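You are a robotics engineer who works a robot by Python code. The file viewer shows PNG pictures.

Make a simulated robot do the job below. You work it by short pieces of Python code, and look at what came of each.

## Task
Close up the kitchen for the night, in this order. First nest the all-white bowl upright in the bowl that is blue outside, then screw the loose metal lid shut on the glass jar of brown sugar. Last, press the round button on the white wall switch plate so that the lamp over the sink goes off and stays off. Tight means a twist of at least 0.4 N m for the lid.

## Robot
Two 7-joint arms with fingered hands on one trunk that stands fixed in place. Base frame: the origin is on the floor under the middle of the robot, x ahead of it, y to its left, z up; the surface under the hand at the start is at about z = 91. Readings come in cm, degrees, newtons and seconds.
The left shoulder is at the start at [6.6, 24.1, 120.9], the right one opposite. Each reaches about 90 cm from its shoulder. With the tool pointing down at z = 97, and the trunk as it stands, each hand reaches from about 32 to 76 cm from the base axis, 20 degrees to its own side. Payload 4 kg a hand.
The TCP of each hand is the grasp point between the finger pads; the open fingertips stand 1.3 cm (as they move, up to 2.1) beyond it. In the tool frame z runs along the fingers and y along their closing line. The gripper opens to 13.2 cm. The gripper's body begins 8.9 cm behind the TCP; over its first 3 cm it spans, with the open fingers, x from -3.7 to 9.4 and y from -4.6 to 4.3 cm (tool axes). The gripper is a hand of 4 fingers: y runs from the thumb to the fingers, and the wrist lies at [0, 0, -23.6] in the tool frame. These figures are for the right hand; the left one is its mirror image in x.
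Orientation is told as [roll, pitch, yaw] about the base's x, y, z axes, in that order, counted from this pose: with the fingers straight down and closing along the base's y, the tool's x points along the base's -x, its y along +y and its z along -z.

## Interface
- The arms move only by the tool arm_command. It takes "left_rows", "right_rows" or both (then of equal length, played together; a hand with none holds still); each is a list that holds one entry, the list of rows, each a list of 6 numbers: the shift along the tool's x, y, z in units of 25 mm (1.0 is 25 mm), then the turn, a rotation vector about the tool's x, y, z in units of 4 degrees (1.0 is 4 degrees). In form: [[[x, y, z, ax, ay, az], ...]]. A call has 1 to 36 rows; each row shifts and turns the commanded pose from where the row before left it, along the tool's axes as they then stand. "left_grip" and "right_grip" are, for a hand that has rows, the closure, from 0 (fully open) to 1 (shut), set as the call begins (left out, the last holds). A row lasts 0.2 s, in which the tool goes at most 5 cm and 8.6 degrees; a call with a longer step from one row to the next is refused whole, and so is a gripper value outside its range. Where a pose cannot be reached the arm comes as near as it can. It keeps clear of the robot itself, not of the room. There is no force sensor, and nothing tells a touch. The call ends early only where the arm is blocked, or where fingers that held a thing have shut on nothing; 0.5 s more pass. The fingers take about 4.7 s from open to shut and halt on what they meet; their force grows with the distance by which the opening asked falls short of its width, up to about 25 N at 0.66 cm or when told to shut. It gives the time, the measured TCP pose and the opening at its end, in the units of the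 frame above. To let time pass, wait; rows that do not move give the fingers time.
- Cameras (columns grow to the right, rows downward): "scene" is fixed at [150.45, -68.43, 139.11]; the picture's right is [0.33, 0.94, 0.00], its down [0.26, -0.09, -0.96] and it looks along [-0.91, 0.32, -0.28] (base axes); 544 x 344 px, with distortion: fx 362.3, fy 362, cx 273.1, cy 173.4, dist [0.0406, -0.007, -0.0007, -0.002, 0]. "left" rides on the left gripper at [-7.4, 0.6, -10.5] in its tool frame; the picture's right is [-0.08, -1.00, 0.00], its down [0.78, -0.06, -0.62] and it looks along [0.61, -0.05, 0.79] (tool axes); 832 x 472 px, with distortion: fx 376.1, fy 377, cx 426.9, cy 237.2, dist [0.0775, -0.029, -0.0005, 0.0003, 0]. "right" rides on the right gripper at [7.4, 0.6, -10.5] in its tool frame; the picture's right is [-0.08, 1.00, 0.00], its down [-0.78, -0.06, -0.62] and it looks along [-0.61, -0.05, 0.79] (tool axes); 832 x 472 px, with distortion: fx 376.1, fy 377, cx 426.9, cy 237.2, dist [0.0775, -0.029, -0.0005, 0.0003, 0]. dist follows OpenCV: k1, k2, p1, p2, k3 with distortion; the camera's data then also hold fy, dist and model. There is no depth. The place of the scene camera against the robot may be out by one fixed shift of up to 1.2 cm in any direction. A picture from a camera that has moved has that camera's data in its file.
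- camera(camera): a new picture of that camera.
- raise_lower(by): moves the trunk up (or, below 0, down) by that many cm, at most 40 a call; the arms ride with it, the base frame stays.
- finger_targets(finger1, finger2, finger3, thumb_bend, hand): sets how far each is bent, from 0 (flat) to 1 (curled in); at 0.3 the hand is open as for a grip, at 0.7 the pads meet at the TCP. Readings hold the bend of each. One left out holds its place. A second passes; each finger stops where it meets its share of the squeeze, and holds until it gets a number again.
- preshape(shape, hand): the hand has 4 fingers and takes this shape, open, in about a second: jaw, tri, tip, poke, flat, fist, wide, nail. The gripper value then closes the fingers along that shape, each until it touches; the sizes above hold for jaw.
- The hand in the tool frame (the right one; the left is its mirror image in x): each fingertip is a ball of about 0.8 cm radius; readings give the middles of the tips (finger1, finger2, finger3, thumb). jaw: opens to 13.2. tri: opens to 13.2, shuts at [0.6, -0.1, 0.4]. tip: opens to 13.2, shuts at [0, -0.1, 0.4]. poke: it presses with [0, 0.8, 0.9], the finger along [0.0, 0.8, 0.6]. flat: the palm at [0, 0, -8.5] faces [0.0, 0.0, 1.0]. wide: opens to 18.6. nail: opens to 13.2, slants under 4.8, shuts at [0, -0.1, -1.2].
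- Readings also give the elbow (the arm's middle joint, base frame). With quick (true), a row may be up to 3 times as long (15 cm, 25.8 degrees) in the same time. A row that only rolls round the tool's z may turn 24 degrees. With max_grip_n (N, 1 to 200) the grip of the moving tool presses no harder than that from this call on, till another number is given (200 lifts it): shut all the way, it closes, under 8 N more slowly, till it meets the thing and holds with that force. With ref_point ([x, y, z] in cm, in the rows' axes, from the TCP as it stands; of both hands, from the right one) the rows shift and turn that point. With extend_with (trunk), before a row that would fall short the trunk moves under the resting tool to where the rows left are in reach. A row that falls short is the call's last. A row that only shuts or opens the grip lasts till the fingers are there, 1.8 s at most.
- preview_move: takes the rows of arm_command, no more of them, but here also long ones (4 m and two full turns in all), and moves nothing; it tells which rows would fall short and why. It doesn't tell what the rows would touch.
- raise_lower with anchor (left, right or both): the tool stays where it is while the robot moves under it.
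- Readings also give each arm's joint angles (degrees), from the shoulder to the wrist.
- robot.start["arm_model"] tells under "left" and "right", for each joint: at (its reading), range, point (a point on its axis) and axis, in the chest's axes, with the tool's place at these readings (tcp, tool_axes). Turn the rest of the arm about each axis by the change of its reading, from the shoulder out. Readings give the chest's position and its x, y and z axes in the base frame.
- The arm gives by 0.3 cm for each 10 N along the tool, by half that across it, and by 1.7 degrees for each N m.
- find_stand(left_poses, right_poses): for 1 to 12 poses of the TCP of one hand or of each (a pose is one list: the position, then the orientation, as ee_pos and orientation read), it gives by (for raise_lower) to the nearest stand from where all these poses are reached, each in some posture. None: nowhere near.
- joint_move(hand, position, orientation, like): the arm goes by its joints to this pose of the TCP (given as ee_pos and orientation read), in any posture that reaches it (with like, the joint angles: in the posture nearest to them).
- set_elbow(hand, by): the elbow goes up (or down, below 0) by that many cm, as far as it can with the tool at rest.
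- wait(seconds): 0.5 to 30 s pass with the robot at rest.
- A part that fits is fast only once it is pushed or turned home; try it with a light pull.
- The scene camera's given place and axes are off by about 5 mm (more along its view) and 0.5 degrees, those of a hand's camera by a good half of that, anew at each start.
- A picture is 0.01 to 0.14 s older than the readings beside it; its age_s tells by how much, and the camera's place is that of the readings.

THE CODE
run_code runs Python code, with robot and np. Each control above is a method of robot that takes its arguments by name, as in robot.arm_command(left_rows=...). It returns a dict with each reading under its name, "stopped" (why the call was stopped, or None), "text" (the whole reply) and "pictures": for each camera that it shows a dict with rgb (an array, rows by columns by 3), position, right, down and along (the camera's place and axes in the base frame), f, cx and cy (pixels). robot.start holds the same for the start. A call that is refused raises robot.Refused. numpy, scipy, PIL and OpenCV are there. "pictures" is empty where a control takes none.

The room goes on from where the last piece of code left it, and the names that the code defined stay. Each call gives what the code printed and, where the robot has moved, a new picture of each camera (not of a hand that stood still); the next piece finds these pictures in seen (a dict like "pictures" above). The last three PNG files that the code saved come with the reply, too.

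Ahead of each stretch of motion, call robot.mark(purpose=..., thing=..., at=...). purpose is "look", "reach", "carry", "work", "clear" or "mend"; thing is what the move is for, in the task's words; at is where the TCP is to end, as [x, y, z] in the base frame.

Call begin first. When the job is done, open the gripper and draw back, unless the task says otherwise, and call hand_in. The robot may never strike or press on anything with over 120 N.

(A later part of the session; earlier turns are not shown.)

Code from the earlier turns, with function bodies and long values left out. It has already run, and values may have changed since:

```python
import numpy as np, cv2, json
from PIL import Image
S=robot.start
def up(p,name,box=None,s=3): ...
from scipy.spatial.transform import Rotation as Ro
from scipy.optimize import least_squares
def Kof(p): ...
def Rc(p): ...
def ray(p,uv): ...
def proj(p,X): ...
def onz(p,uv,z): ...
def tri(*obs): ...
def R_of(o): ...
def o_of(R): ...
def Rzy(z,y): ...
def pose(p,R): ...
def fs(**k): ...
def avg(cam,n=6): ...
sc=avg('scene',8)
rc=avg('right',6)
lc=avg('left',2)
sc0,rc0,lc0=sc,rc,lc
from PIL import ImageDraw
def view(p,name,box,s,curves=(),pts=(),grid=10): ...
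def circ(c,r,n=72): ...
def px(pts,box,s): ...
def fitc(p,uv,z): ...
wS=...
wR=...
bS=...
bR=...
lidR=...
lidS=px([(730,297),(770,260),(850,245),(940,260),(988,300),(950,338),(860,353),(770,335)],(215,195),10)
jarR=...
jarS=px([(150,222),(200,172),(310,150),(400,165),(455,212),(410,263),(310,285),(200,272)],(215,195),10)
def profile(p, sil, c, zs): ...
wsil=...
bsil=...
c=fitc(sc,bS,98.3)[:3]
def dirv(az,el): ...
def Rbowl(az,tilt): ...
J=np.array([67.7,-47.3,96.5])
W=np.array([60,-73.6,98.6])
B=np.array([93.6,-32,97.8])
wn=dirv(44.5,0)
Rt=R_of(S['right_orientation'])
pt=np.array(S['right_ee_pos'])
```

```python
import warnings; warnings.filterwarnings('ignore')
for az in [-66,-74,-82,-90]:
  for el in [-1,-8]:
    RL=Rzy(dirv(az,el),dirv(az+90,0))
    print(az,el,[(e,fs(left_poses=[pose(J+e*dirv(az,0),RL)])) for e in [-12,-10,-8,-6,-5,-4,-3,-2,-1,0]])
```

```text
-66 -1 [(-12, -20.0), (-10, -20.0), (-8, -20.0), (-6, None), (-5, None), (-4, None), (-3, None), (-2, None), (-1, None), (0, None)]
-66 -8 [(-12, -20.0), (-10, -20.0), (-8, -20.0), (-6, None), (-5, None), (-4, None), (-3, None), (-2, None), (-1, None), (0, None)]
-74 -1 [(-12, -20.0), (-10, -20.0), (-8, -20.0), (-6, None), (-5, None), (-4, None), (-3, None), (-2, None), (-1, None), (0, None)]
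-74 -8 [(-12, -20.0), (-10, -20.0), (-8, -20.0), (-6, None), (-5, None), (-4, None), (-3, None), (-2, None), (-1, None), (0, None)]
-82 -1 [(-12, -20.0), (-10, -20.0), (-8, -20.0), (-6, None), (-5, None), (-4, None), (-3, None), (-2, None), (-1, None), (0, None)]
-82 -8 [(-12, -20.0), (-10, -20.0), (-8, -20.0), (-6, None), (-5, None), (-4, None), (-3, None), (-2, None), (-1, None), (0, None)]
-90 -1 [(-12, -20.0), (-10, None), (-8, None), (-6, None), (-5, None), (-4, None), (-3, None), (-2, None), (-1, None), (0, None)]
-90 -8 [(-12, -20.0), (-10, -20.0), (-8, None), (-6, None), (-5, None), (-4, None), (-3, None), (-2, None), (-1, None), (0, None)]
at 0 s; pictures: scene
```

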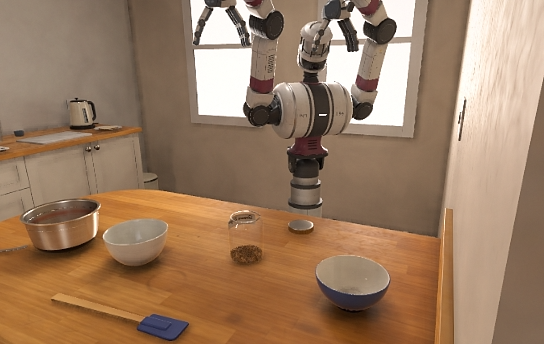

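```python
ST=dict(S)
def show(r,hands=('left','right')):
    global ST
    ST.update({k:v for k,v in r.items() if k!='pictures'})
    print('t',r.get('t'),'stopped',r.get('stopped'))
    for h in hands:
        print(' ',h,ST[h+'_ee_pos'],ST[h+'_orientation'],'w',ST[h+'_grip_width'],'q',ST[h+'_joint angles'],'elb',ST[h+'_elbow'])
    print('  chest',ST['chest position'],round(np.degrees(np.arctan2(ST['chest axes'][2][0],ST['chest axes'][2][2])),2),ST['trunk travel left (down, up)'])
robot.mark(purpose='reach',thing='all-white bowl',at=[55.5,-67.8,97.0])
r=robot.raise_lower(by=-11); show(r); print(r['text'])
print('elbow w',np.array(ST['left_elbow'])@wn)
```

```text
t 1.9 stopped None
  left [34.46, -3.21, 131.98] [-0.2, 3.4, -0.1] w 13.2 q [169.5, 4.2, 92.7, 67.4, 152.5, 115.2, -9.6] elb [29.11, 23.59, 140.31]
  right [46.07, -44.05, 128.21] [0.1, 11.5, 0.1] w 13.19 q [169.2, -6.8, -63.4, 61.6, -159.4, 115.0, 37.0] elb [30.67, -22.78, 139.22]
  chest [10.86, 0.03, 110.24] 17.98 [-11.2, 23.9]
t: 1.9
left_ee_pos: [34.46, -3.21, 131.98]
left_orientation: [-0.2, 3.4, -0.1]
left_grip_width: 13.2
left_shape: jaw
left_bend: [0.3, 0.3, 0.3, 0.3]
left_fingertips: [[-2.32, 7.39, 0.52], [0.06, 7.4, 0.49], [2.32, 7.41, 0.52], [0.05, -7.63, 0.35]]
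left_joint angles: [169.5, 4.2, 92.7, 67.4, 152.5, 115.2, -9.6]
left_elbow: [29.11, 23.59, 140.31]
right_ee_pos: [46.07, -44.05, 128.21]
right_orientation: [0.1, 11.5, 0.1]
right_grip_width: 13.19
right_shape: jaw
right_bend: [0.3, 0.3, 0.3, 0.3]
right_fingertips: [[2.31, 7.45, 0.56], [-0.02, 7.37, 0.51], [-2.36, 7.41, 0.51], [-0.05, -7.55, 0.42]]
right_joint angles: [169.2, -6.8, -63.4, 61.6, -159.4, 115.0, 37.0]
right_elbow: [30.67, -22.78, 139.22]
trunk travel left (down, up): [-11.2, 23.9]
chest position: [10.86, 0.03, 110.24]
chest axes: [[0.9512, 0.0, -0.3087], [0.0, 1.0, -0.0001], [0.3087, 0.0001, 0.9512]]
the left hand was carried 2.9 cm aside
the right hand was carried 9.3 cm aside
elbow w 37.29717011971171
at 2 s; pictures: scene, right, left
```

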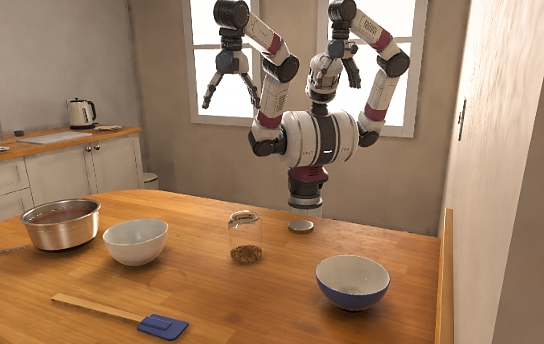

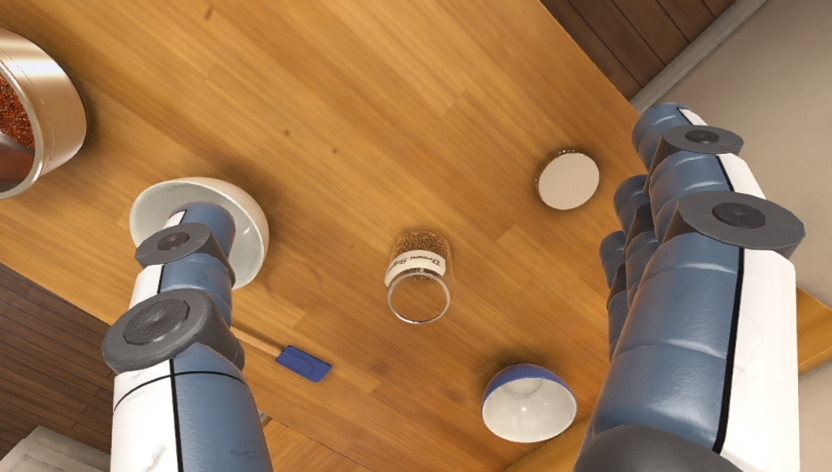

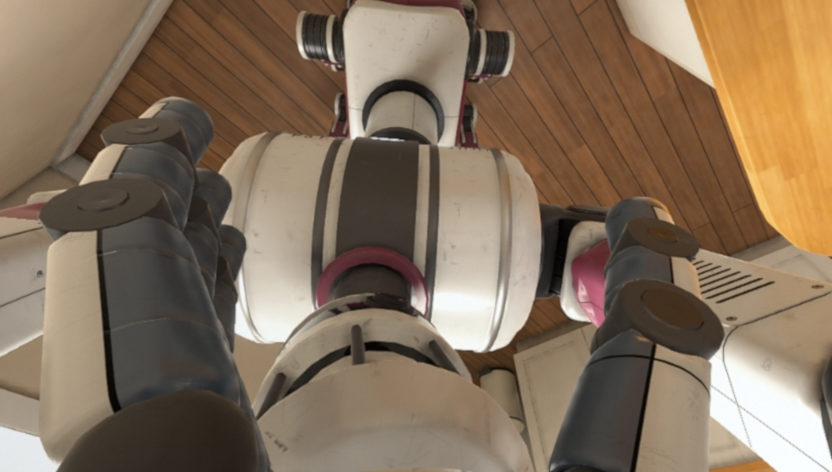

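```python
rc1=avg('right',6); sc1=avg('scene',4); ST1=dict(ST)
AM=S['arm_model']
def chest(st=None):
    st=st or ST; return np.array(st['chest position'],float),np.array(st['chest axes'],float).T
def mkchest(x,z,pitch): return np.array([x,0,z],float),Ro.from_euler('y',pitch,degrees=True).as_matrix()
def rod(a,t):
    K=np.array([[0,-a[2],a[1]],[a[2],0,-a[0]],[-a[1],a[0],0]]);return np.eye(3)+np.sin(t)*K+(1-np.cos(t))*K@K
MD={h:dict(ax=np.array(AM[h]['axis'])/np.linalg.norm(AM[h]['axis'],axis=1)[:,None],pt=np.array(AM[h]['point']),at=np.array(AM[h]['at']),rng=np.array(AM[h]['range']),tcp=np.array(AM[h]['tcp']),R=np.array(AM[h]['tool_axes']).T) for h in AM}
def fk(h,q,ch=None):
    m=MD[h];t,R=ch or chest();t=t.copy();P=[];A=[]
    for i in range(7):
        P.append(R@m['pt'][i]+t);A.append(R@m['ax'][i])
        Ri=rod(m['ax'][i],np.radians(q[i]-m['at'][i]));t=t+R@(m['pt'][i]-Ri@m['pt'][i]);R=R@Ri
    return R@m['tcp']+t,R@m['R'],np.array(P),np.array(A)
def ik(h,p,R,q0,ch=None,fix=None,lim=True,it=60):
    q=np.array(q0,float);m=MD[h]
    for _ in range(it):
        pp,RR,P,A=fk(h,q,ch)
        e=np.r_[p-pp,20*Ro.from_matrix(R@RR.T).as_rotvec()]
        if np.linalg.norm(e)<.01:break
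        Jm=np.r_[np.cross(A,pp-P).T,20*A.T]
        if fix is not None: Jm[:,fix]=0
        for k in range(3):
            dq=Jm.T@np.linalg.solve(Jm@Jm.T+1.0*np.eye(6),e)
            bad=((q<=m['rng'][:,0])&(dq<0))|((q>=m['rng'][:,1])&(dq>0))
            if not lim or not bad.any():break
            Jm[:,bad]=0
        dq=np.degrees(dq);dq*=min(1,15/np.abs(dq).max());q+=dq
        if lim:q=np.clip(q,m['rng'][:,0],m['rng'][:,1])
    return q,np.linalg.norm(e),P
for h in('left','right'):
    p,R,P,A=fk(h,ST[h+'_joint angles']);print(p,o_of(R),P[3],ST[h+'_ee_pos'],ST[h+'_elbow'])
chB=mkchest(19.5,99.5,35)
def sweep(h,p,R,q0,ch,vals,j=2):
    for v in vals:
        q=np.array(q0,float);q[j]=v;q,e,P=ik(h,np.array(p,float),R,q,ch,fix=j,lim=False);q0=q
        mg=np.minimum(q-MD[h]['rng'][:,0],MD[h]['rng'][:,1]-q)
        print('   ',q.round(0),'err %.2f'%e,'margin %.0f j%d'%(mg.min(),mg.argmin()+1),'elb',P[3].round(0),'wr',P[5].round(0))
qr=ST['right_joint angles']
for az in [-52,-25]:
    print('white',az);sweep('right',W-7.3*dirv(az,0)+[0,0,-1],Rbowl(az,35),qr[:6]+[150],chB,[-90,-60,-30,0,30])
for az in [-6,15]:
    print('blue',az);sweep('right',B-7.3*dirv(az,0)+[0,0,2],Rbowl(az,38),qr[:6]+[150],chB,[-90,-60,-30,0,30,60])
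print('lid');sweep('right',[57.7,-27.2,93.3],R_of([0,0,0]),qr,chB,[-60,-40,-20,0,30,60])
print('jar');sweep('right',[67.7,-47.3,104],R_of([0,0,0]),qr,chB,[-60,-40,-20,0,30,60])
```

```text
[ 34.54  -3.28 131.96] [-0.1   3.56 -0.02] [ 29.07  23.64 139.98] [34.46, -3.21, 131.98] [29.11, 23.59, 140.31]
[ 46.06 -44.05 128.15] [ 0.07 11.36 -0.04] [ 30.51 -22.73 139.13] [46.07, -44.05, 128.21] [30.67, -22.78, 139.22]
white -52
    [161.  -3. -90. 103. -97.  61. 125.] err 0.00 margin 9 j1 elb [ 49. -25. 118.] wr [ 47. -57. 117.]
    [ 193.    6.  -60.  103. -144.   29.  151.] err 0.00 margin -23 j1 elb [ 35. -30. 129.] wr [ 47. -57. 117.]
    [ 230.   42.  -30.  103. -253.   50.  232.] err 0.00 margin -89 j5 elb [ 17. -48. 123.] wr [ 47. -57. 117.]
    [ 254.   95.    0.  101. -298.  111.  230.] err 3.58 margin -134 j5 elb [ 21. -58. 105.] wr [ 50. -55. 119.]
    [ 230.  101.   30.  103. -306.  114.  222.] err 0.00 margin -142 j5 elb [ 25. -58.  94.] wr [ 47. -57. 117.]
white -25
    [168.  11. -90.  95. -96.  74.  94.] err 0.00 margin 2 j1 elb [ 45. -34. 121.] wr [ 41. -65. 117.]
    [ 208.   21.  -60.   95. -152.   37.  123.] err 0.00 margin -38 j1 elb [ 27. -39. 129.] wr [ 41. -65. 117.]
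    [ 263.   68.  -30.   94. -266.   75.  198.] err 3.43 margin -102 j5 elb [ 14. -54. 115.] wr [ 44. -63. 119.]
    [ 266.   98.    0.   93. -290.  113.  200.] err 8.76 margin -126 j5 elb [ 21. -58. 103.] wr [ 47. -60. 122.]
    [ 263.  120.   30.   93. -322.  131.  175.] err 3.19 margin -158 j5 elb [ 30. -57.  91.] wr [ 43. -64. 119.]
blue -6
    [147. -32. -90.  79. -80.  76. 137.] err 0.00 margin -9 j2 elb [ 50.  -9. 110.] wr [ 72. -30. 118.]
    [ 164.  -28.  -60.   79. -101.   59.  137.] err 0.01 margin -5 j2 elb [ 47. -11. 117.] wr [ 72. -30. 118.]
    [ 179.  -14.  -30.   79. -132.   41.  149.] err 0.00 margin -9 j1 elb [ 43. -17. 124.] wr [ 72. -30. 118.]
    [ 185.    7.    0.   79. -192.   33.  188.] err 0.00 margin -28 j5 elb [ 41. -29. 126.] wr [ 72. -30. 118.]
    [ 179.   28.   30.   79. -241.   47.  217.] err 0.00 margin -77 j5 elb [ 42. -39. 122.] wr [ 72. -30. 118.]
    [ 165.   40.   60.   79. -266.   64.  223.] err 0.00 margin -102 j5 elb [ 44. -44. 115.] wr [ 72. -30. 118.]
blue 15
    [146. -21. -90.  73. -72.  88. 115.] err 0.01 margin 2 j2 elb [ 52. -15. 110.] wr [ 72. -38. 118.]
    [163. -17. -60.  73. -95.  70. 113.] err 0.01 margin 6 j2 elb [ 48. -17. 118.] wr [ 72. -38. 118.]
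    [ 177.   -3.  -30.   73. -126.   51.  121.] err 0.00 margin -7 j1 elb [ 44. -24. 124.] wr [ 72. -38. 118.]
    [ 182.   17.    0.   73. -175.   39.  149.] err 0.00 margin -12 j1 elb [ 41. -34. 124.] wr [ 72. -38. 118.]
    [ 177.   35.   30.   73. -223.   46.  177.] err 0.00 margin -59 j5 elb [ 41. -43. 120.] wr [ 72. -38. 118.]
    [ 163.   45.   60.   73. -250.   59.  188.] err 0.00 margin -86 j5 elb [ 42. -47. 113.] wr [ 72. -38. 118.]
lid
    [ 176.  -45.  -60.  114. -124.   86.   32.] err 0.00 margin -22 j2 elb [ 39.  -2. 118.] wr [ 58. -27. 117.]
    [ 190.  -36.  -40.  114. -135.   74.   42.] err 0.00 margin -20 j1 elb [ 35.  -6. 124.] wr [ 58. -27. 117.]
    [ 202.  -19.  -20.  114. -155.   61.   61.] err 0.00 margin -32 j1 elb [ 32. -14. 130.] wr [ 58. -27. 117.]
    [ 206.    7.    0.  114. -189.   57.   93.] err 0.00 margin -36 j1 elb [ 29. -28. 132.] wr [ 58. -27. 117.]
    [ 197.   40.   30.  114. -226.   75.  129.] err 0.01 margin -62 j5 elb [ 32. -45. 123.] wr [ 58. -27. 117.]
    [ 176.   55.   60.  114. -240.   92.  142.] err 0.00 margin -76 j5 elb [ 36. -51. 114.] wr [ 58. -27. 117.]
jar
    [ 173.   -3.  -60.   62. -143.   94.   42.] err 0.00 margin -3 j1 elb [ 45. -25. 123.] wr [ 68. -47. 128.]
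    [ 182.    5.  -40.   62. -162.   89.   53.] err 0.00 margin -12 j1 elb [ 42. -29. 125.] wr [ 68. -47. 128.]
    [ 188.   15.  -20.   62. -183.   87.   66.] err 0.00 margin -19 j5 elb [ 39. -34. 126.] wr [ 68. -47. 128.]
    [ 190.   27.    0.   62. -204.   90.   78.] err 0.00 margin -40 j5 elb [ 37. -39. 125.] wr [ 68. -47. 128.]
    [ 185.   41.   30.   62. -229.  100.   91.] err 0.00 margin -65 j5 elb [ 37. -46. 120.] wr [ 68. -47. 128.]
    [ 173.   50.   60.   62. -248.  111.   98.] err 0.01 margin -84 j5 elb [ 38. -49. 115.] wr [ 68. -47. 128.]
at 2 s; pictures: none, as the robot has not moved
```

```python
from scipy.spatial.transform import Slerp
from scipy.interpolate import PchipInterpolator
def meas(h,st=None):
    st=st or ST; return np.array(st[h+'_ee_pos'],float),R_of(st[h+'_orientation'])
CMD={h:meas(h) for h in('left','right')}
def path(start,wps,v=3.5,w=7.5,n=None,ease=True):
    ps=[start]+[(np.array(p,float),R) for p,R in wps]
    c=[0]
    for a,b in zip(ps,ps[1:]):
        c.append(c[-1]+max(np.linalg.norm(b[0]-a[0])/v,np.degrees(Ro.from_matrix(a[1].T@b[1]).magnitude())/w,1e-3))
    c=np.array(c); n=n or int(np.ceil(c[-1]+(1 if ease else 0)))
    wt=np.ones(n)
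    if ease and n>2: wt[0]=wt[-1]=.5
    s=np.minimum(np.cumsum(wt)/wt.sum()*c[-1],c[-1])
    X=PchipInterpolator(c,np.array([p for p,_ in ps]))(s)
    Rs=Slerp(c,Ro.from_matrix([R for _,R in ps]))(s).as_matrix()
    return list(zip(X,Rs))
def rows(start,pp):
    out=[];p,R=start
    for p2,R2 in pp:
        out.append([float(x) for x in np.r_[R.T@(p2-p)/2.5,np.degrees(Ro.from_matrix(R.T@R2).as_rotvec())/4]]);p,R=p2,R2
    return out
def prev(**k):
    r=robot.preview_move(**{h+'_rows':[rows(CMD[h],pp)] for h,pp in k.items()});return r
def run(left=None,right=None,**kw):
    a={}
    for h,pp in(('left',left),('right',right)):
        if pp is not None:a[h+'_rows']=[rows(CMD[h],pp)]
    r=robot.arm_command(**a,**kw)
    hs=[h for h,pp in(('left',left),('right',right)) if pp is not None]
    show(r,hs)
    for h,pp in(('left',left),('right',right)):
        if pp is not None:
            CMD[h]=pp[-1];p,R=meas(h)
            print('  ',h,'meas-cmd',p-CMD[h][0],np.degrees(Ro.from_matrix(R@CMD[h][1].T).as_rotvec()),'tips',ST[h+'_fingertips'],ST[h+'_bend'])
    extra=[l for l in r['text'].split('\n') if not l.startswith(('left_','right_','t:','chest','trunk travel'))]
    if extra:print(extra)
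    return r
def simq(h,pp,ch=None,q=None,every=4):
    q=np.array(q if q is not None else ST[h+'_joint angles'],float)
    for i,(p,R) in enumerate(pp):
        q,e,P=ik(h,p,R,q,ch)
        if i%every==0 or i==len(pp)-1: print('  ',i,p.round(1),q.round(0),'e %.2f'%e,'elb',P[3].round(0),'wr',P[5].round(0))
    return q
azW=-40;RW=Rbowl(azW,35);G=W-7.3*dirv(azW,0)+[0,0,-1]
pp=path(CMD['right'],[(G-10*RW[:,2]+[0,0,1],RW)]);print(len(pp))
r=prev(right=pp);print({k:v for k,v in r.items() if k!='pictures'})
simq('right',pp)
up(rc1,'r.png',None,2)
```

```text
20
{'stopped': None, 'text': 'every row is in reach\nright fingertips at the last pose, as now bent (base frame): [[56.5, -67.6, 110.4], [55.0, -69.4, 110.4], [53.5, -71.1, 110.4], [45.6, -61.5, 102.0]]', 'every row is in reach': '', 'right fingertips at the last pose, as now bent (base frame)': [[56.5, -67.6, 110.4], [55.0, -69.4, 110.4], [53.5, -71.1, 110.4], [45.6, -61.5, 102.0]]}
   0 [ 46.2 -44.6 127.6] [ 169.   -6.  -64.   62. -158.  114.   40.] e 0.01 elb [ 31. -23. 139.] wr [ 50. -45. 151.]
   4 [ 47.  -49.1 123.1] [ 168.   -4.  -71.   72. -147.  103.   58.] e 0.00 elb [ 31. -24. 139.] wr [ 47. -51. 147.]
   8 [ 47.8 -53.5 118.6] [ 166.   -4.  -76.   83. -136.   90.   74.] e 0.00 elb [ 32. -25. 138.] wr [ 43. -55. 142.]
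   12 [ 48.7 -58.  114.1] [ 162.   -3.  -79.   93. -123.   76.   89.] e 0.00 elb [ 33. -25. 137.] wr [ 40. -56. 136.]
   16 [ 49.5 -62.4 109.6] [ 157.   -3.  -79.  102. -109.   63.  104.] e 0.00 elb [ 36. -25. 135.] wr [ 39. -57. 130.]
   19 [ 50.  -65.2 106.8] [152.  -3. -78. 105. -99.  54. 114.] e 0.00 elb [ 38. -26. 133.] wr [ 40. -57. 126.]
at 2 s; pictures: scene, r.png
```

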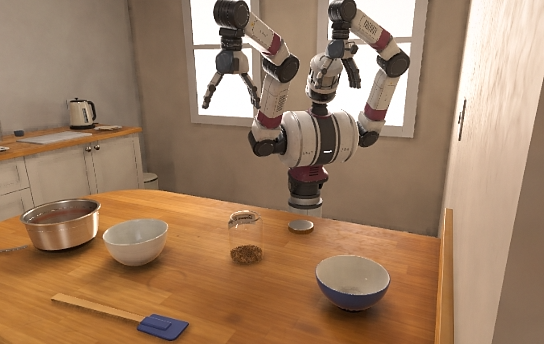

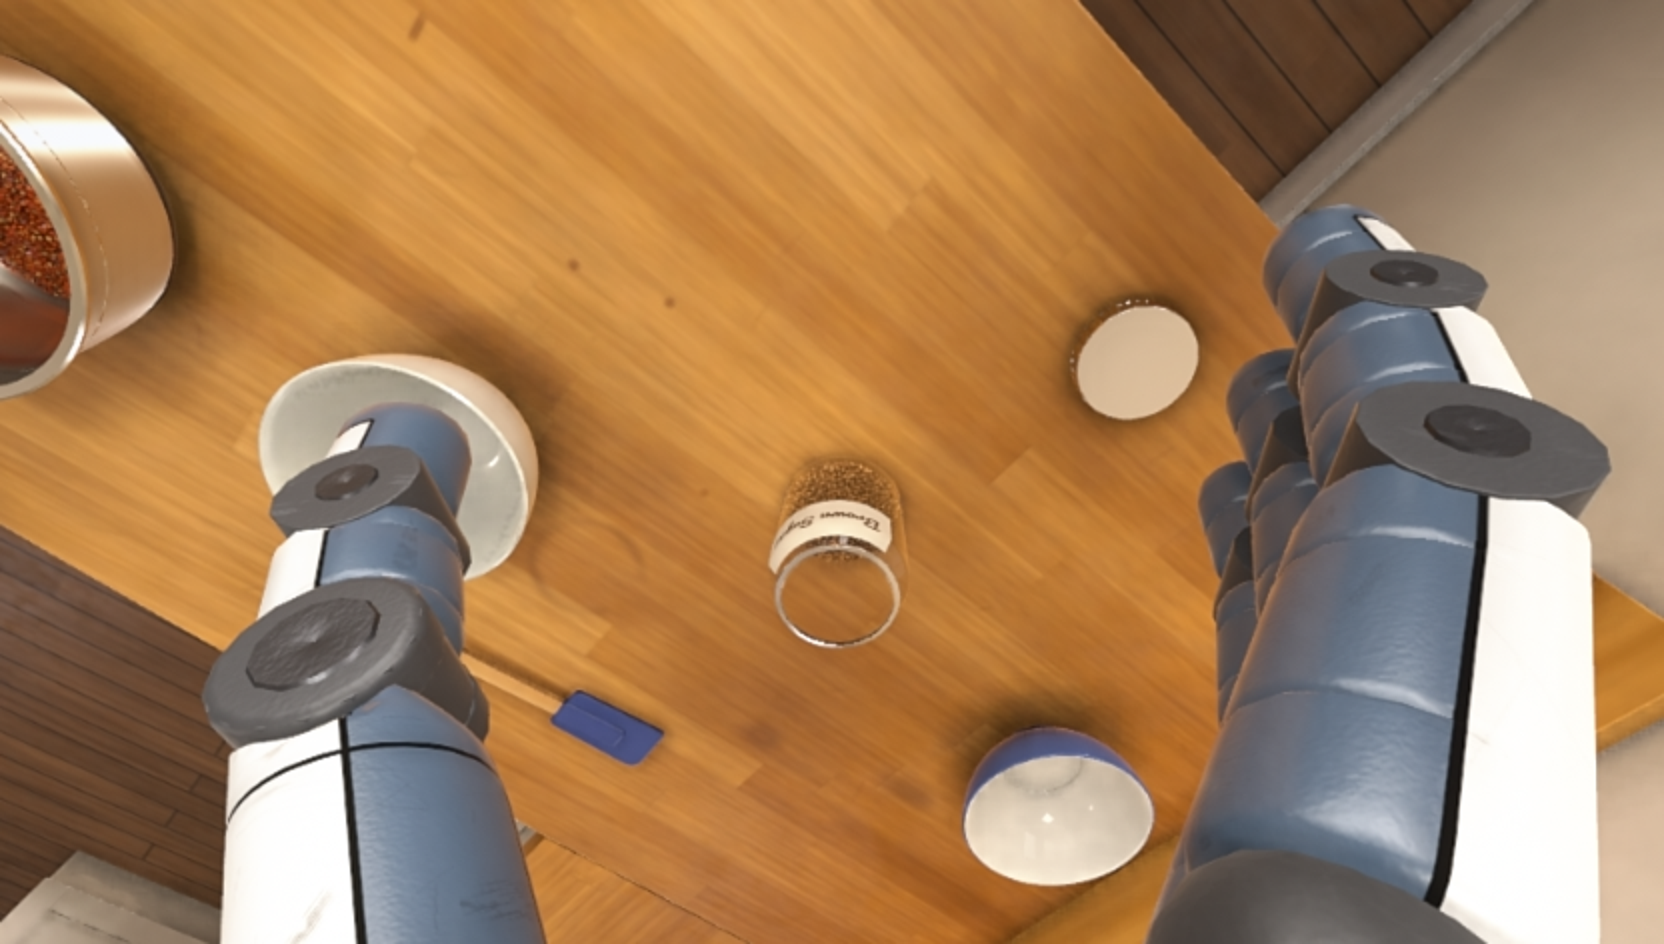

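```python
robot.mark(purpose='reach',thing='all-white bowl',at=[float(x) for x in G.round(1)])
r=run(right=pp,right_grip=0.65)
rc2=avg('right',6); sc2=avg('scene',4); ST2=dict(ST)
up(rc2,'r.png',None,2); view(sc2,'a.png',(70,130,220,280),7)
```

```text
t 6.4 stopped None
  right [50.05, -65.17, 106.78] [34.9, -0.1, -130.2] w 4.56 q [143.2, -4.0, -86.9, 104.8, -91.9, 64.2, 113.2] elb [41.2, -24.85, 128.97]
  chest [11.16, 0.04, 110.11] 18.19 [-11.2, 23.9]
   right meas-cmd [ 0.04  0.05 -0.01] [-0.01  0.14 -0.2 ] tips [[2.3, 3.15, 0.51], [0.0, 3.06, 0.46], [-2.21, 3.08, 0.54], [-0.01, -3.35, 0.37]] [0.56, 0.56, 0.56, 0.56]
["right joints allow a turn about the tool's z of: [50.0, -290.0]"]
at 6 s; pictures: scene, right, left, r.png, a.png
```

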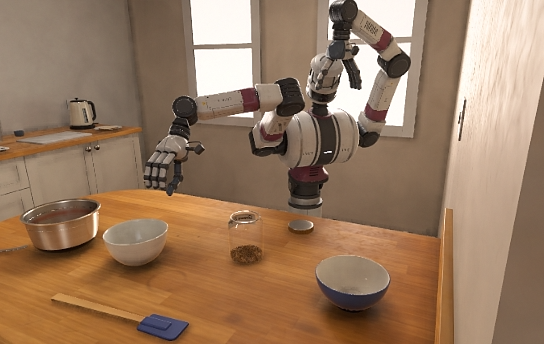

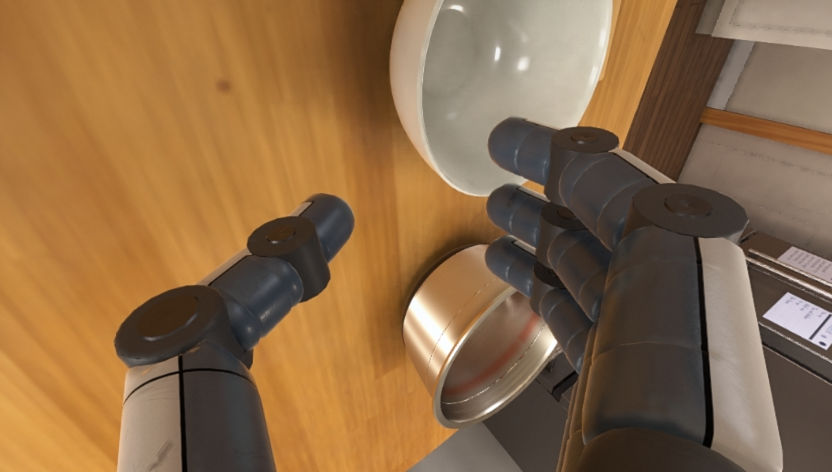

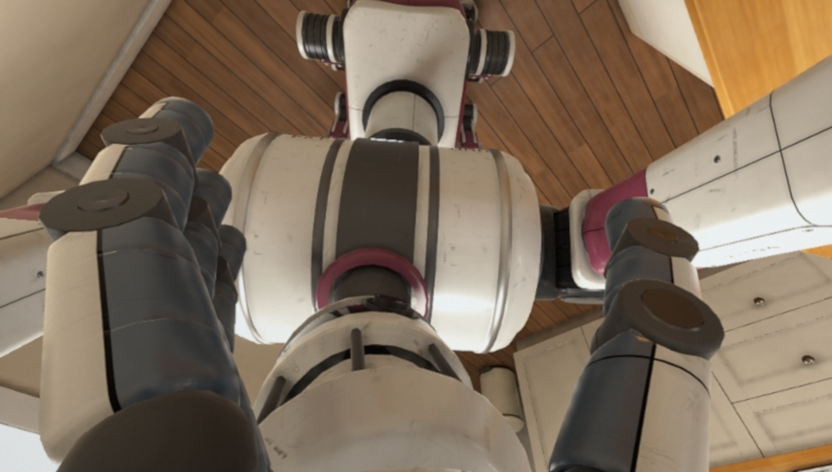

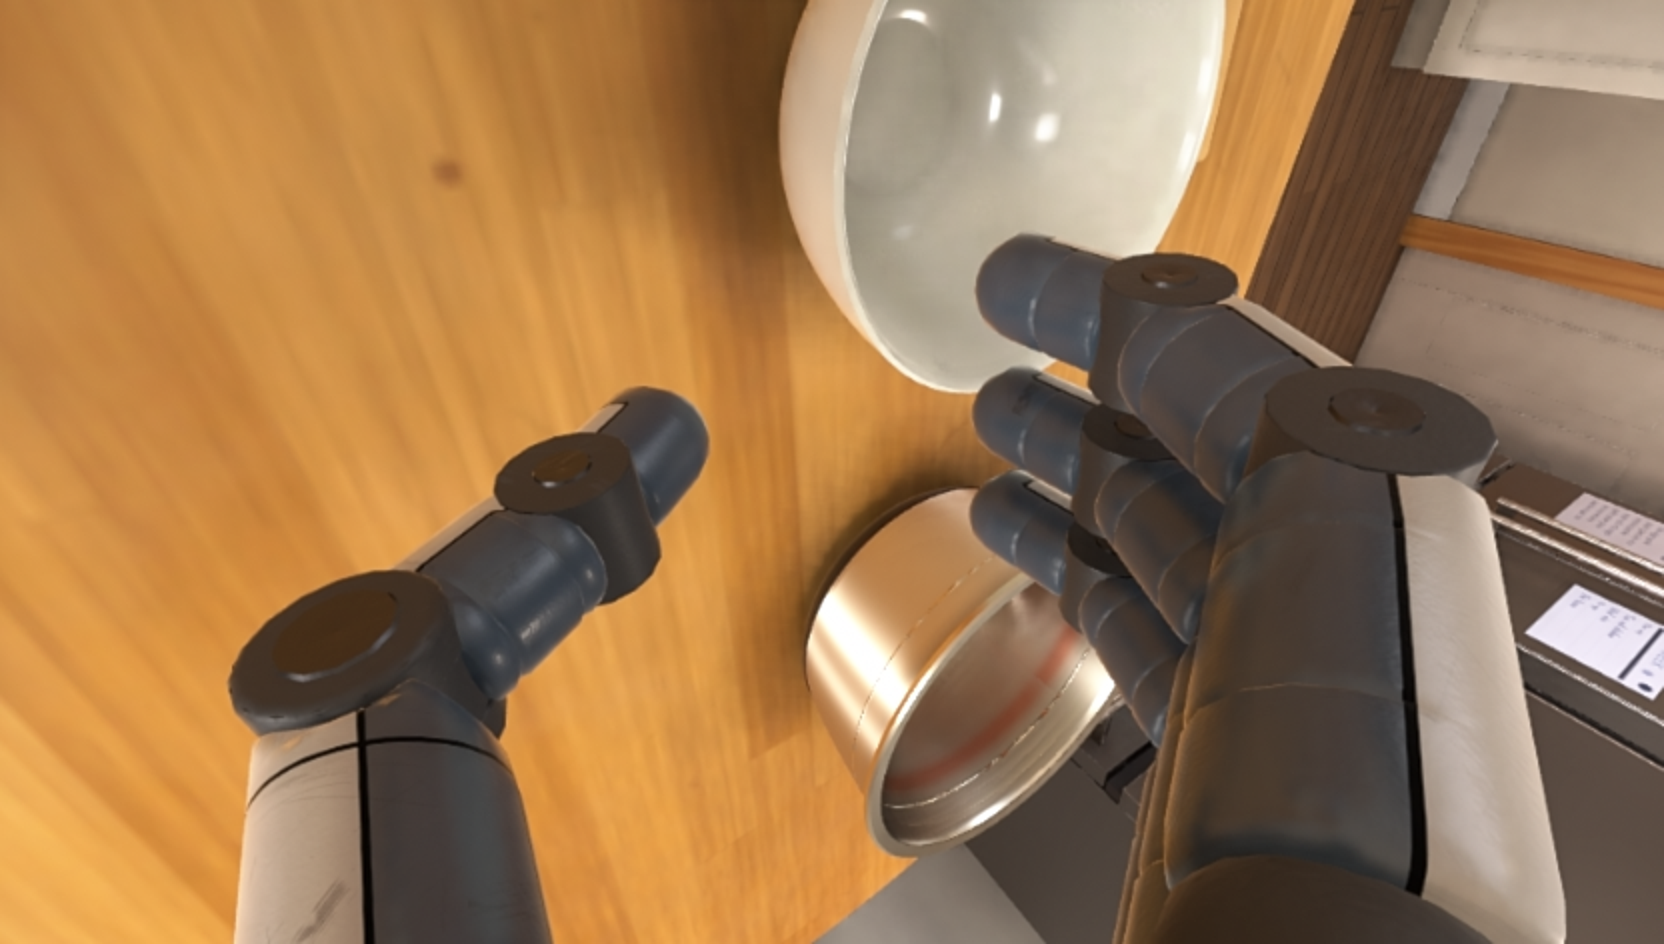

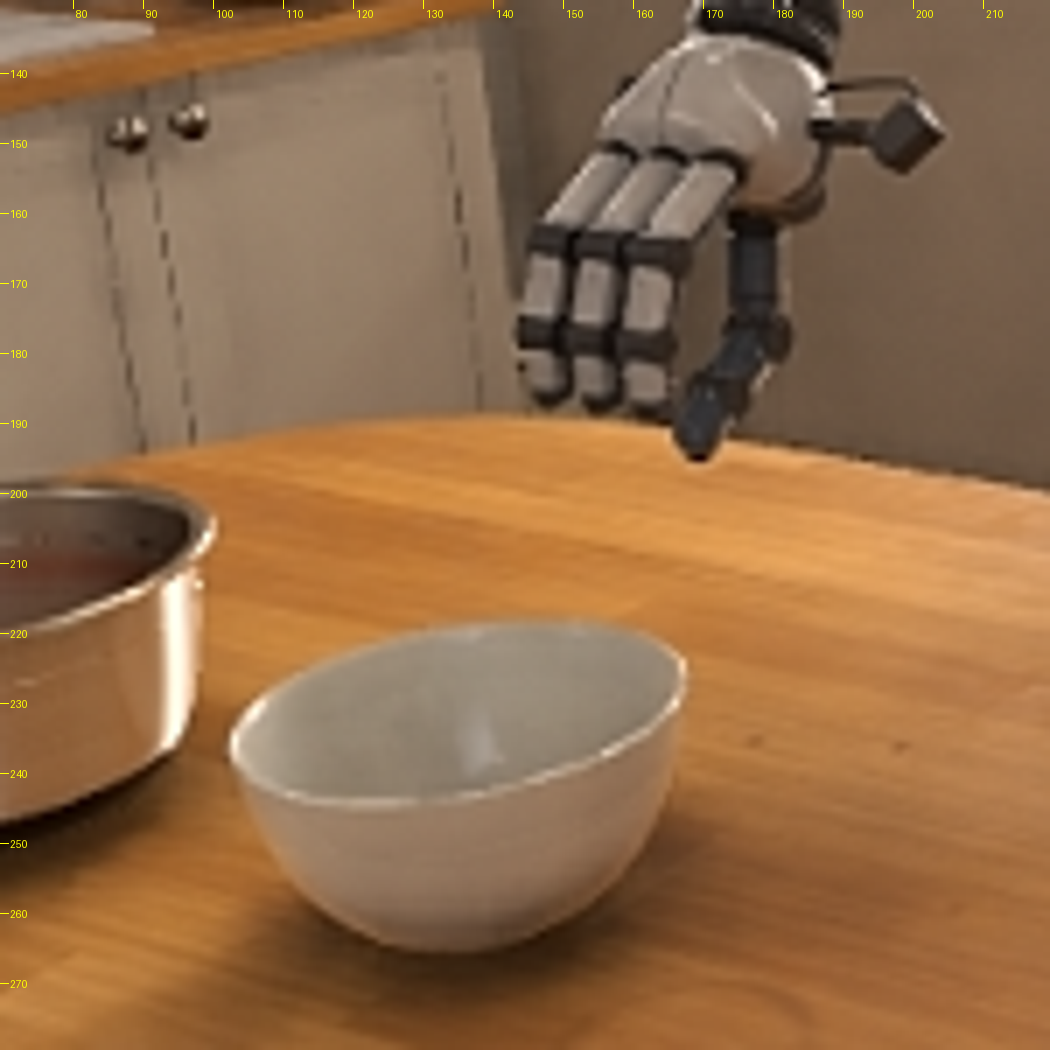

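```python
def ortho(p,x0,x1,y0,y1,z=91,res=.1):
    xs=np.arange(x0,x1,res);ys=np.arange(y0,y1,res);X,Y=np.meshgrid(xs,ys)
    Pw=np.c_[X.ravel(),Y.ravel(),np.full(X.size,z)]
    c=(Pw-p['position'])@Rc(p).T;ok=c[:,2]>1;n=c[:,:2]/np.maximum(c[:,2:],1);r2=(n**2).sum(1);ok&=r2<2.2
    k1,k2,p1,p2,_=p['dist'];f=1+k1*r2+k2*r2**2
    u=p['f']*(n[:,0]*f+2*p1*n[:,0]*n[:,1]+p2*(r2+2*n[:,0]**2))+p['cx'];v=p['fy']*(n[:,1]*f+p1*(r2+2*n[:,1]**2)+2*p2*n[:,0]*n[:,1])+p['cy']
    u[~ok]=-10
    return cv2.remap(p['rgb'],u.reshape(X.shape).astype('f4'),v.reshape(X.shape).astype('f4'),cv2.INTER_CUBIC)
box=(30,105,-95,-15)
Os=[ortho(p,*box) for p in(rc0,rc1,rc2,sc0)]
Image.fromarray(np.vstack([np.hstack(Os[:2]),np.hstack(Os[2:])])).save('a.png')
def sph(p,c,r=.8,n=40):
    d=c-p['position'];L=np.linalg.norm(d);d/=L;a=np.cross(d,[.3,.5,.8]);a/=np.linalg.norm(a);b=np.cross(d,a);t=np.linspace(0,2*np.pi,n)
    return c+r/np.sqrt(1-(r/L)**2)*(np.outer(np.cos(t),a)+np.outer(np.sin(t),b))
def tips(h,st=None):
    st=st or ST;p,R=meas(h,st);return p+np.array(st[h+'_fingertips'])@R.T
view(rc2,'b.png',(260,90,600,310),4.5,[sph(rc2,t) for t in tips('right')],grid=20)
for pic,st in((rc0,S),(rc1,ST1),(rc2,ST2)):
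    p,R=meas('right',st);print(R.T@(pic['position']-p),(Rc(pic)@R).round(4).tolist())
```

```text
[  7.5    0.61 -10.5 ] [[-0.0777, 0.997, -0.0011], [-0.7851, -0.0618, -0.6163], [-0.6145, -0.0471, 0.7876]]
[  7.59   0.65 -10.33] [[-0.0811, 0.9968, 0.0011], [-0.7831, -0.063, -0.6187], [-0.6166, -0.0511, 0.7855]]
[  7.41   0.51 -10.33] [[-0.0757, 0.9971, -0.0014], [-0.7835, -0.0603, -0.6184], [-0.6167, -0.0457, 0.7859]]
at 6 s; pictures: a.png, b.png
```

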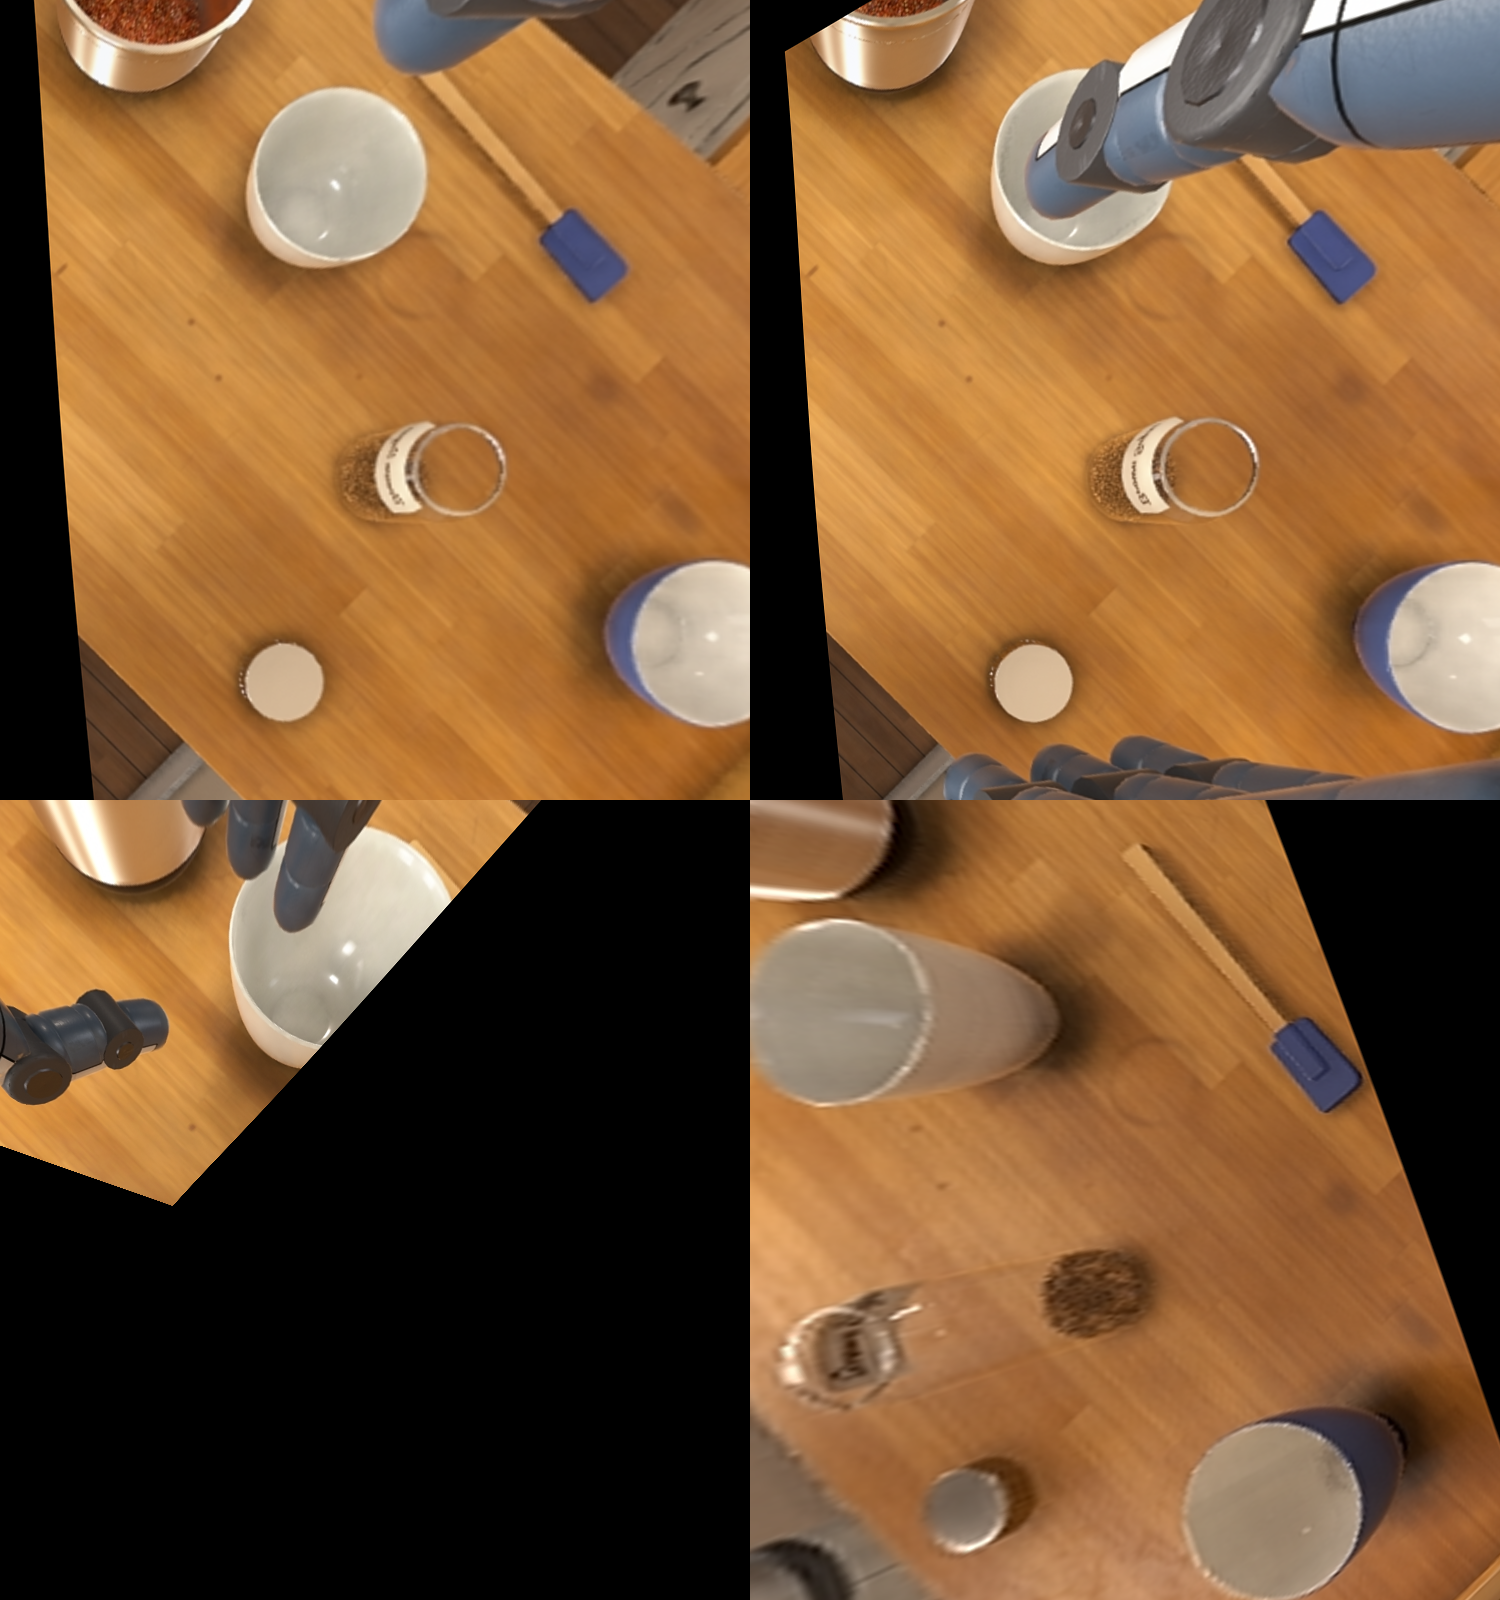

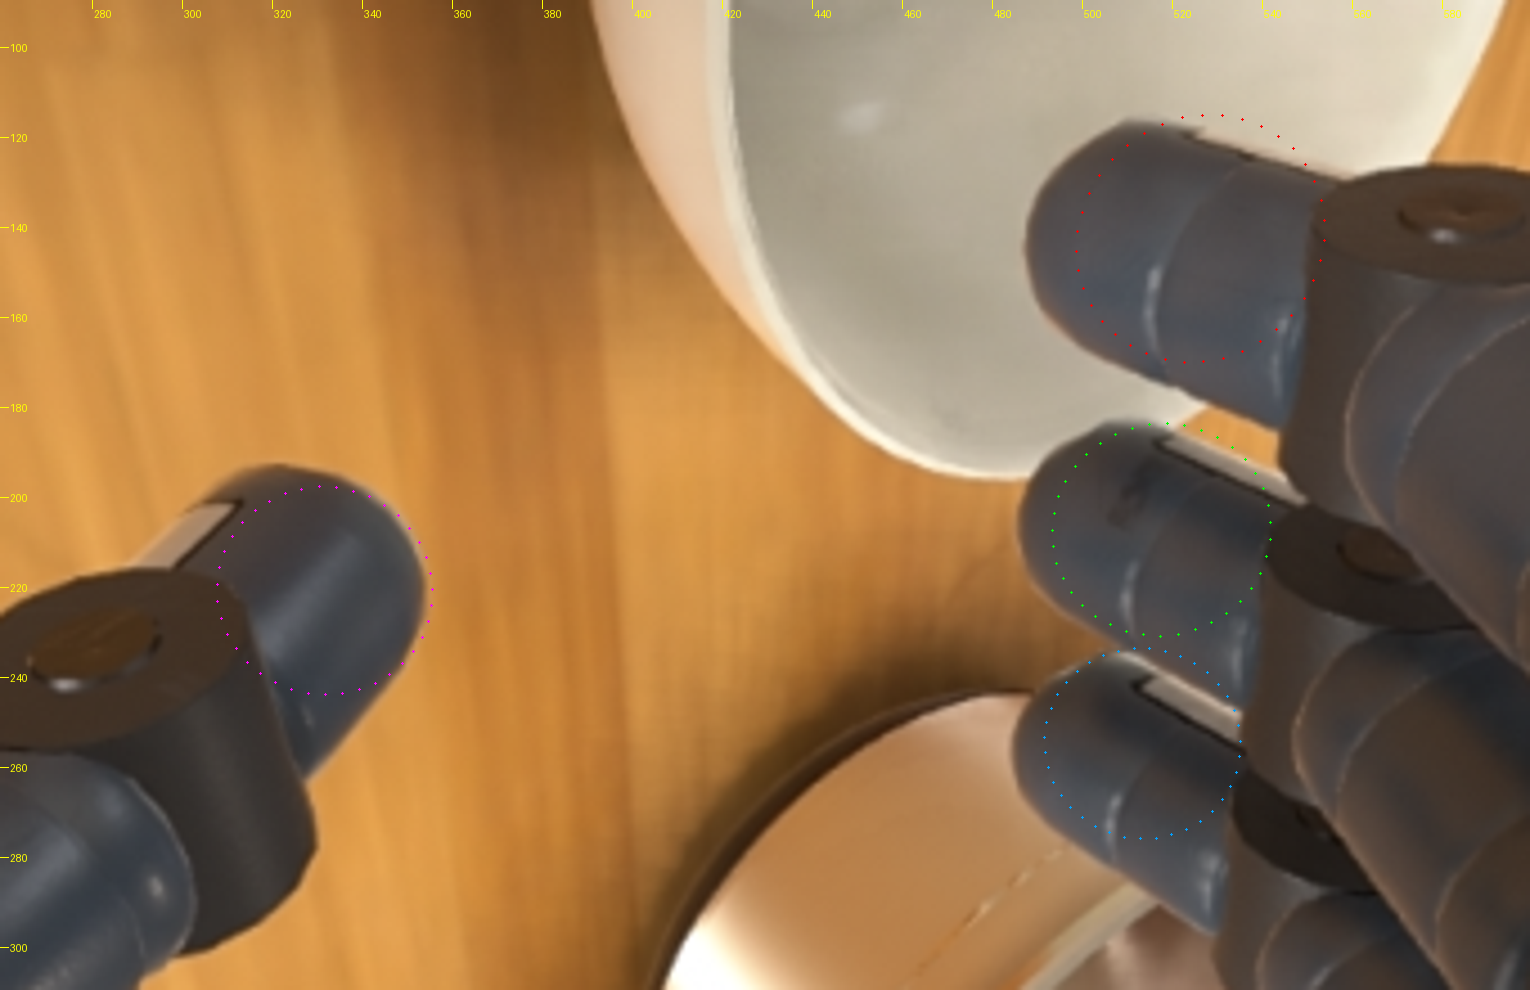

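```python
def woodmask(o):
    h=cv2.cvtColor(o,cv2.COLOR_RGB2HSV);return ((h[...,0]>9)&(h[...,0]<22)&(h[...,1]>115)&(h[...,2]>130)).astype('u1')
def hp(o):
    g=np.log(o.astype('f4').mean(2)+5);return cv2.GaussianBlur(g,(0,0),1.5)-cv2.GaussianBlur(g,(0,0),8)
def match(pa,pb,feats,z=91,half=2.2,srch=1.0,shift=(0,0),th=.6):
    out=[]
    for i,(x,y) in enumerate(feats):
        a=ortho(pa,x-half-1,x+half+1.01,y-half-1,y+half+1.01,z);h=half+srch+1
        b=ortho(pb,x+shift[0]-h,x+shift[0]+h+.01,y+shift[1]-h,y+shift[1]+h+.01,z)
        if woodmask(a).mean()<.95 or woodmask(b).mean()<.93:continue
        m=cv2.matchTemplate(hp(b)[10:-10,10:-10],hp(a)[10:-10,10:-10],cv2.TM_CCOEFF_NORMED);j,k=np.unravel_index(m.argmax(),m.shape)
        if m.max()<th or j in(0,m.shape[0]-1) or k in(0,m.shape[1]-1):continue
        d=np.array([k-(m.shape[1]-1)/2,j-(m.shape[0]-1)/2])*.1+shift
        out.append((i,proj(pb,[x+d[0],y+d[1],z]),d.round(2),round(float(m.max()),2)))
    return out
FE=np.array([(49.1,-62.7),(51.9,-57.1),(36.2,-67.9),(65.9,-57.2),(78.2,-66.8),(80.0,-68.6),(64.3,-34.0),(66.6,-36.2),(93.8,-57.0),(96,-59.2),(90.2,-56.2),(41.5,-70.6),(46,-40),(71.5,-63.3),(73,-71.5),(97.8,-43.8),(71.3,-31.5),(52,-65.5),(47.5,-35.5)])
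VIEWS=[('r',rc1,[(i,proj(rc1,[x,y,91])) for i,(x,y) in enumerate(FE)])]
for nm,p,sh,sr in(('r',rc0,(0,0),1),('r',rc2,(0,0),1),('s',sc0,(-2,.6),1.5)):
    m=match(rc1,p,FE,shift=sh,srch=sr);print(nm,[(a[0],a[2].tolist(),a[3]) for a in m]);VIEWS.append((nm,p,[(a[0],a[1]) for a in m]))
def corr(p,d):
    q=dict(p);R=Rc(p);q['position']=p['position']+R.T@d[:3];R2=Ro.from_rotvec(np.radians(d[3:6])).as_matrix().T@R
    q['right'],q['down'],q['along']=R2;return q
def BA():
    nF=len(FE);nV=len(VIEWS)
    def res(x):
        F=np.c_[x[13:13+2*nF].reshape(-1,2),np.full(nF,x[12])];V=x[13+2*nF:].reshape(-1,6)
        o=[(x[:3]-[0,0,0])/.25,x[3:6]/.3,x[6:9]/1.,x[9:12]/.5,[(x[12]-91)/.4],(F[:,:2]-FE).ravel()/3,(V/[.04,.04,.04,.06,.06,.06]).ravel(),[(x[0]+13.2*np.radians(x[4])-.15)/.05],[(x[1]-13.2*np.radians(x[3])-.03)/.07]]
        for (nm,p,ob),v in zip(VIEWS,V):
            if not ob:continue
            q=corr(p,(x[:6] if nm=='r' else x[6:12])+v);e=(proj(q,F[[i for i,_ in ob]])-np.array([u for _,u in ob])).ravel()/.6
            o.append(np.sign(e)*np.sqrt(2*np.log1p(e**2/2)))
        return np.concatenate(o)
    s=least_squares(res,np.r_[np.zeros(12),91,FE.ravel(),np.zeros(6*nV)]);sd=np.sqrt(np.diag(np.linalg.inv(s.jac.T@s.jac)))
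    print('hand',s.x[:6],sd[:6],'\nscene',s.x[6:12],sd[6:12],'\nz',s.x[12],sd[12],'cost',s.cost);return s.x[:6],s.x[6:12],s.x[12]
dR,dS,ZT=BA()
w2=np.array([(872,0),(850,70),(837,150),(835,220),(850,290),(880,345),(920,383),(960,392),(1040,363),(1160,245),(1200,160),(1220,70),(1226,0)])/2-.25
for z in [98,98.5,99,99.5]:print(fitc(corr(rc2,dR),w2,z),fitc(corr(rc0,dR),wR,z),fitc(corr(sc0,dS),wS,z))
view(rc2,'a.png',(380,0,630,210),5,pts=w2,grid=20)
```

```text
r [(0, [-0.1, -0.2], 0.98), (1, [0.0, -0.1], 0.99), (3, [0.0, -0.1], 0.96), (4, [0.1, -0.2], 0.98), (5, [0.1, -0.2], 0.99), (6, [0.0, 0.0], 0.99), (7, [0.0, 0.0], 0.99), (8, [0.3, -0.1], 0.98), (9, [0.3, -0.1], 0.98), (10, [0.2, -0.1], 0.98), (11, [-0.1, -0.2], 0.99), (12, [-0.1, -0.1], 0.99), (13, [0.0, -0.2], 0.98), (15, [0.3, 0.0], 0.98), (16, [0.0, 0.0], 0.98), (17, [0.0, -0.1], 0.97), (18, [-0.1, 0.0], 0.98)]
r [(0, [-0.1, 0.2], 0.69)]
s [(0, [-2.5, 0.5], 0.89), (1, [-2.6, 0.7], 0.9), (3, [-2.0, 0.8], 0.87), (4, [-1.2, 0.6], 0.97), (5, [-1.1, 0.5], 0.98), (6, [-2.7, 1.6], 0.92), (7, [-2.6, 1.5], 0.95), (10, [-0.9, 1.0], 0.96), (13, [-1.6, 0.6], 0.96), (15, [-1.1, 1.3], 0.86), (16, [-2.7, 1.6], 0.88)]
hand [ 0.13  0.01 -0.13  0.03  0.11  0.  ] [0.06 0.08 0.17 0.16 0.16 0.2 ] 
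scene [-0.32  0.41 -0.34 -0.65  0.22  0.54] [0.48 0.42 0.52 0.23 0.25 0.23] 
z 90.63117739458919 0.26313860097354863 cost 6.732855133786907
[ 60.78 -74.18  98.     8.3    0.12] [ 60.2  -73.67  98.     7.75   0.09] [ 57.71 -73.18  98.     7.88   0.08]
[ 60.5  -73.66  98.5    8.07   0.12] [ 59.94 -73.41  98.5    7.69   0.09] [ 58.85 -73.13  98.5    7.79   0.08]
[ 60.21 -73.14  99.     7.83   0.12] [ 59.67 -73.15  99.     7.62   0.09] [ 59.99 -73.07  99.     7.69   0.08]
[ 59.93 -72.63  99.5    7.6    0.11] [ 59.41 -72.89  99.5    7.56   0.09] [ 61.13 -73.02  99.5    7.59   0.08]
at 6 s; pictures: a.png
```

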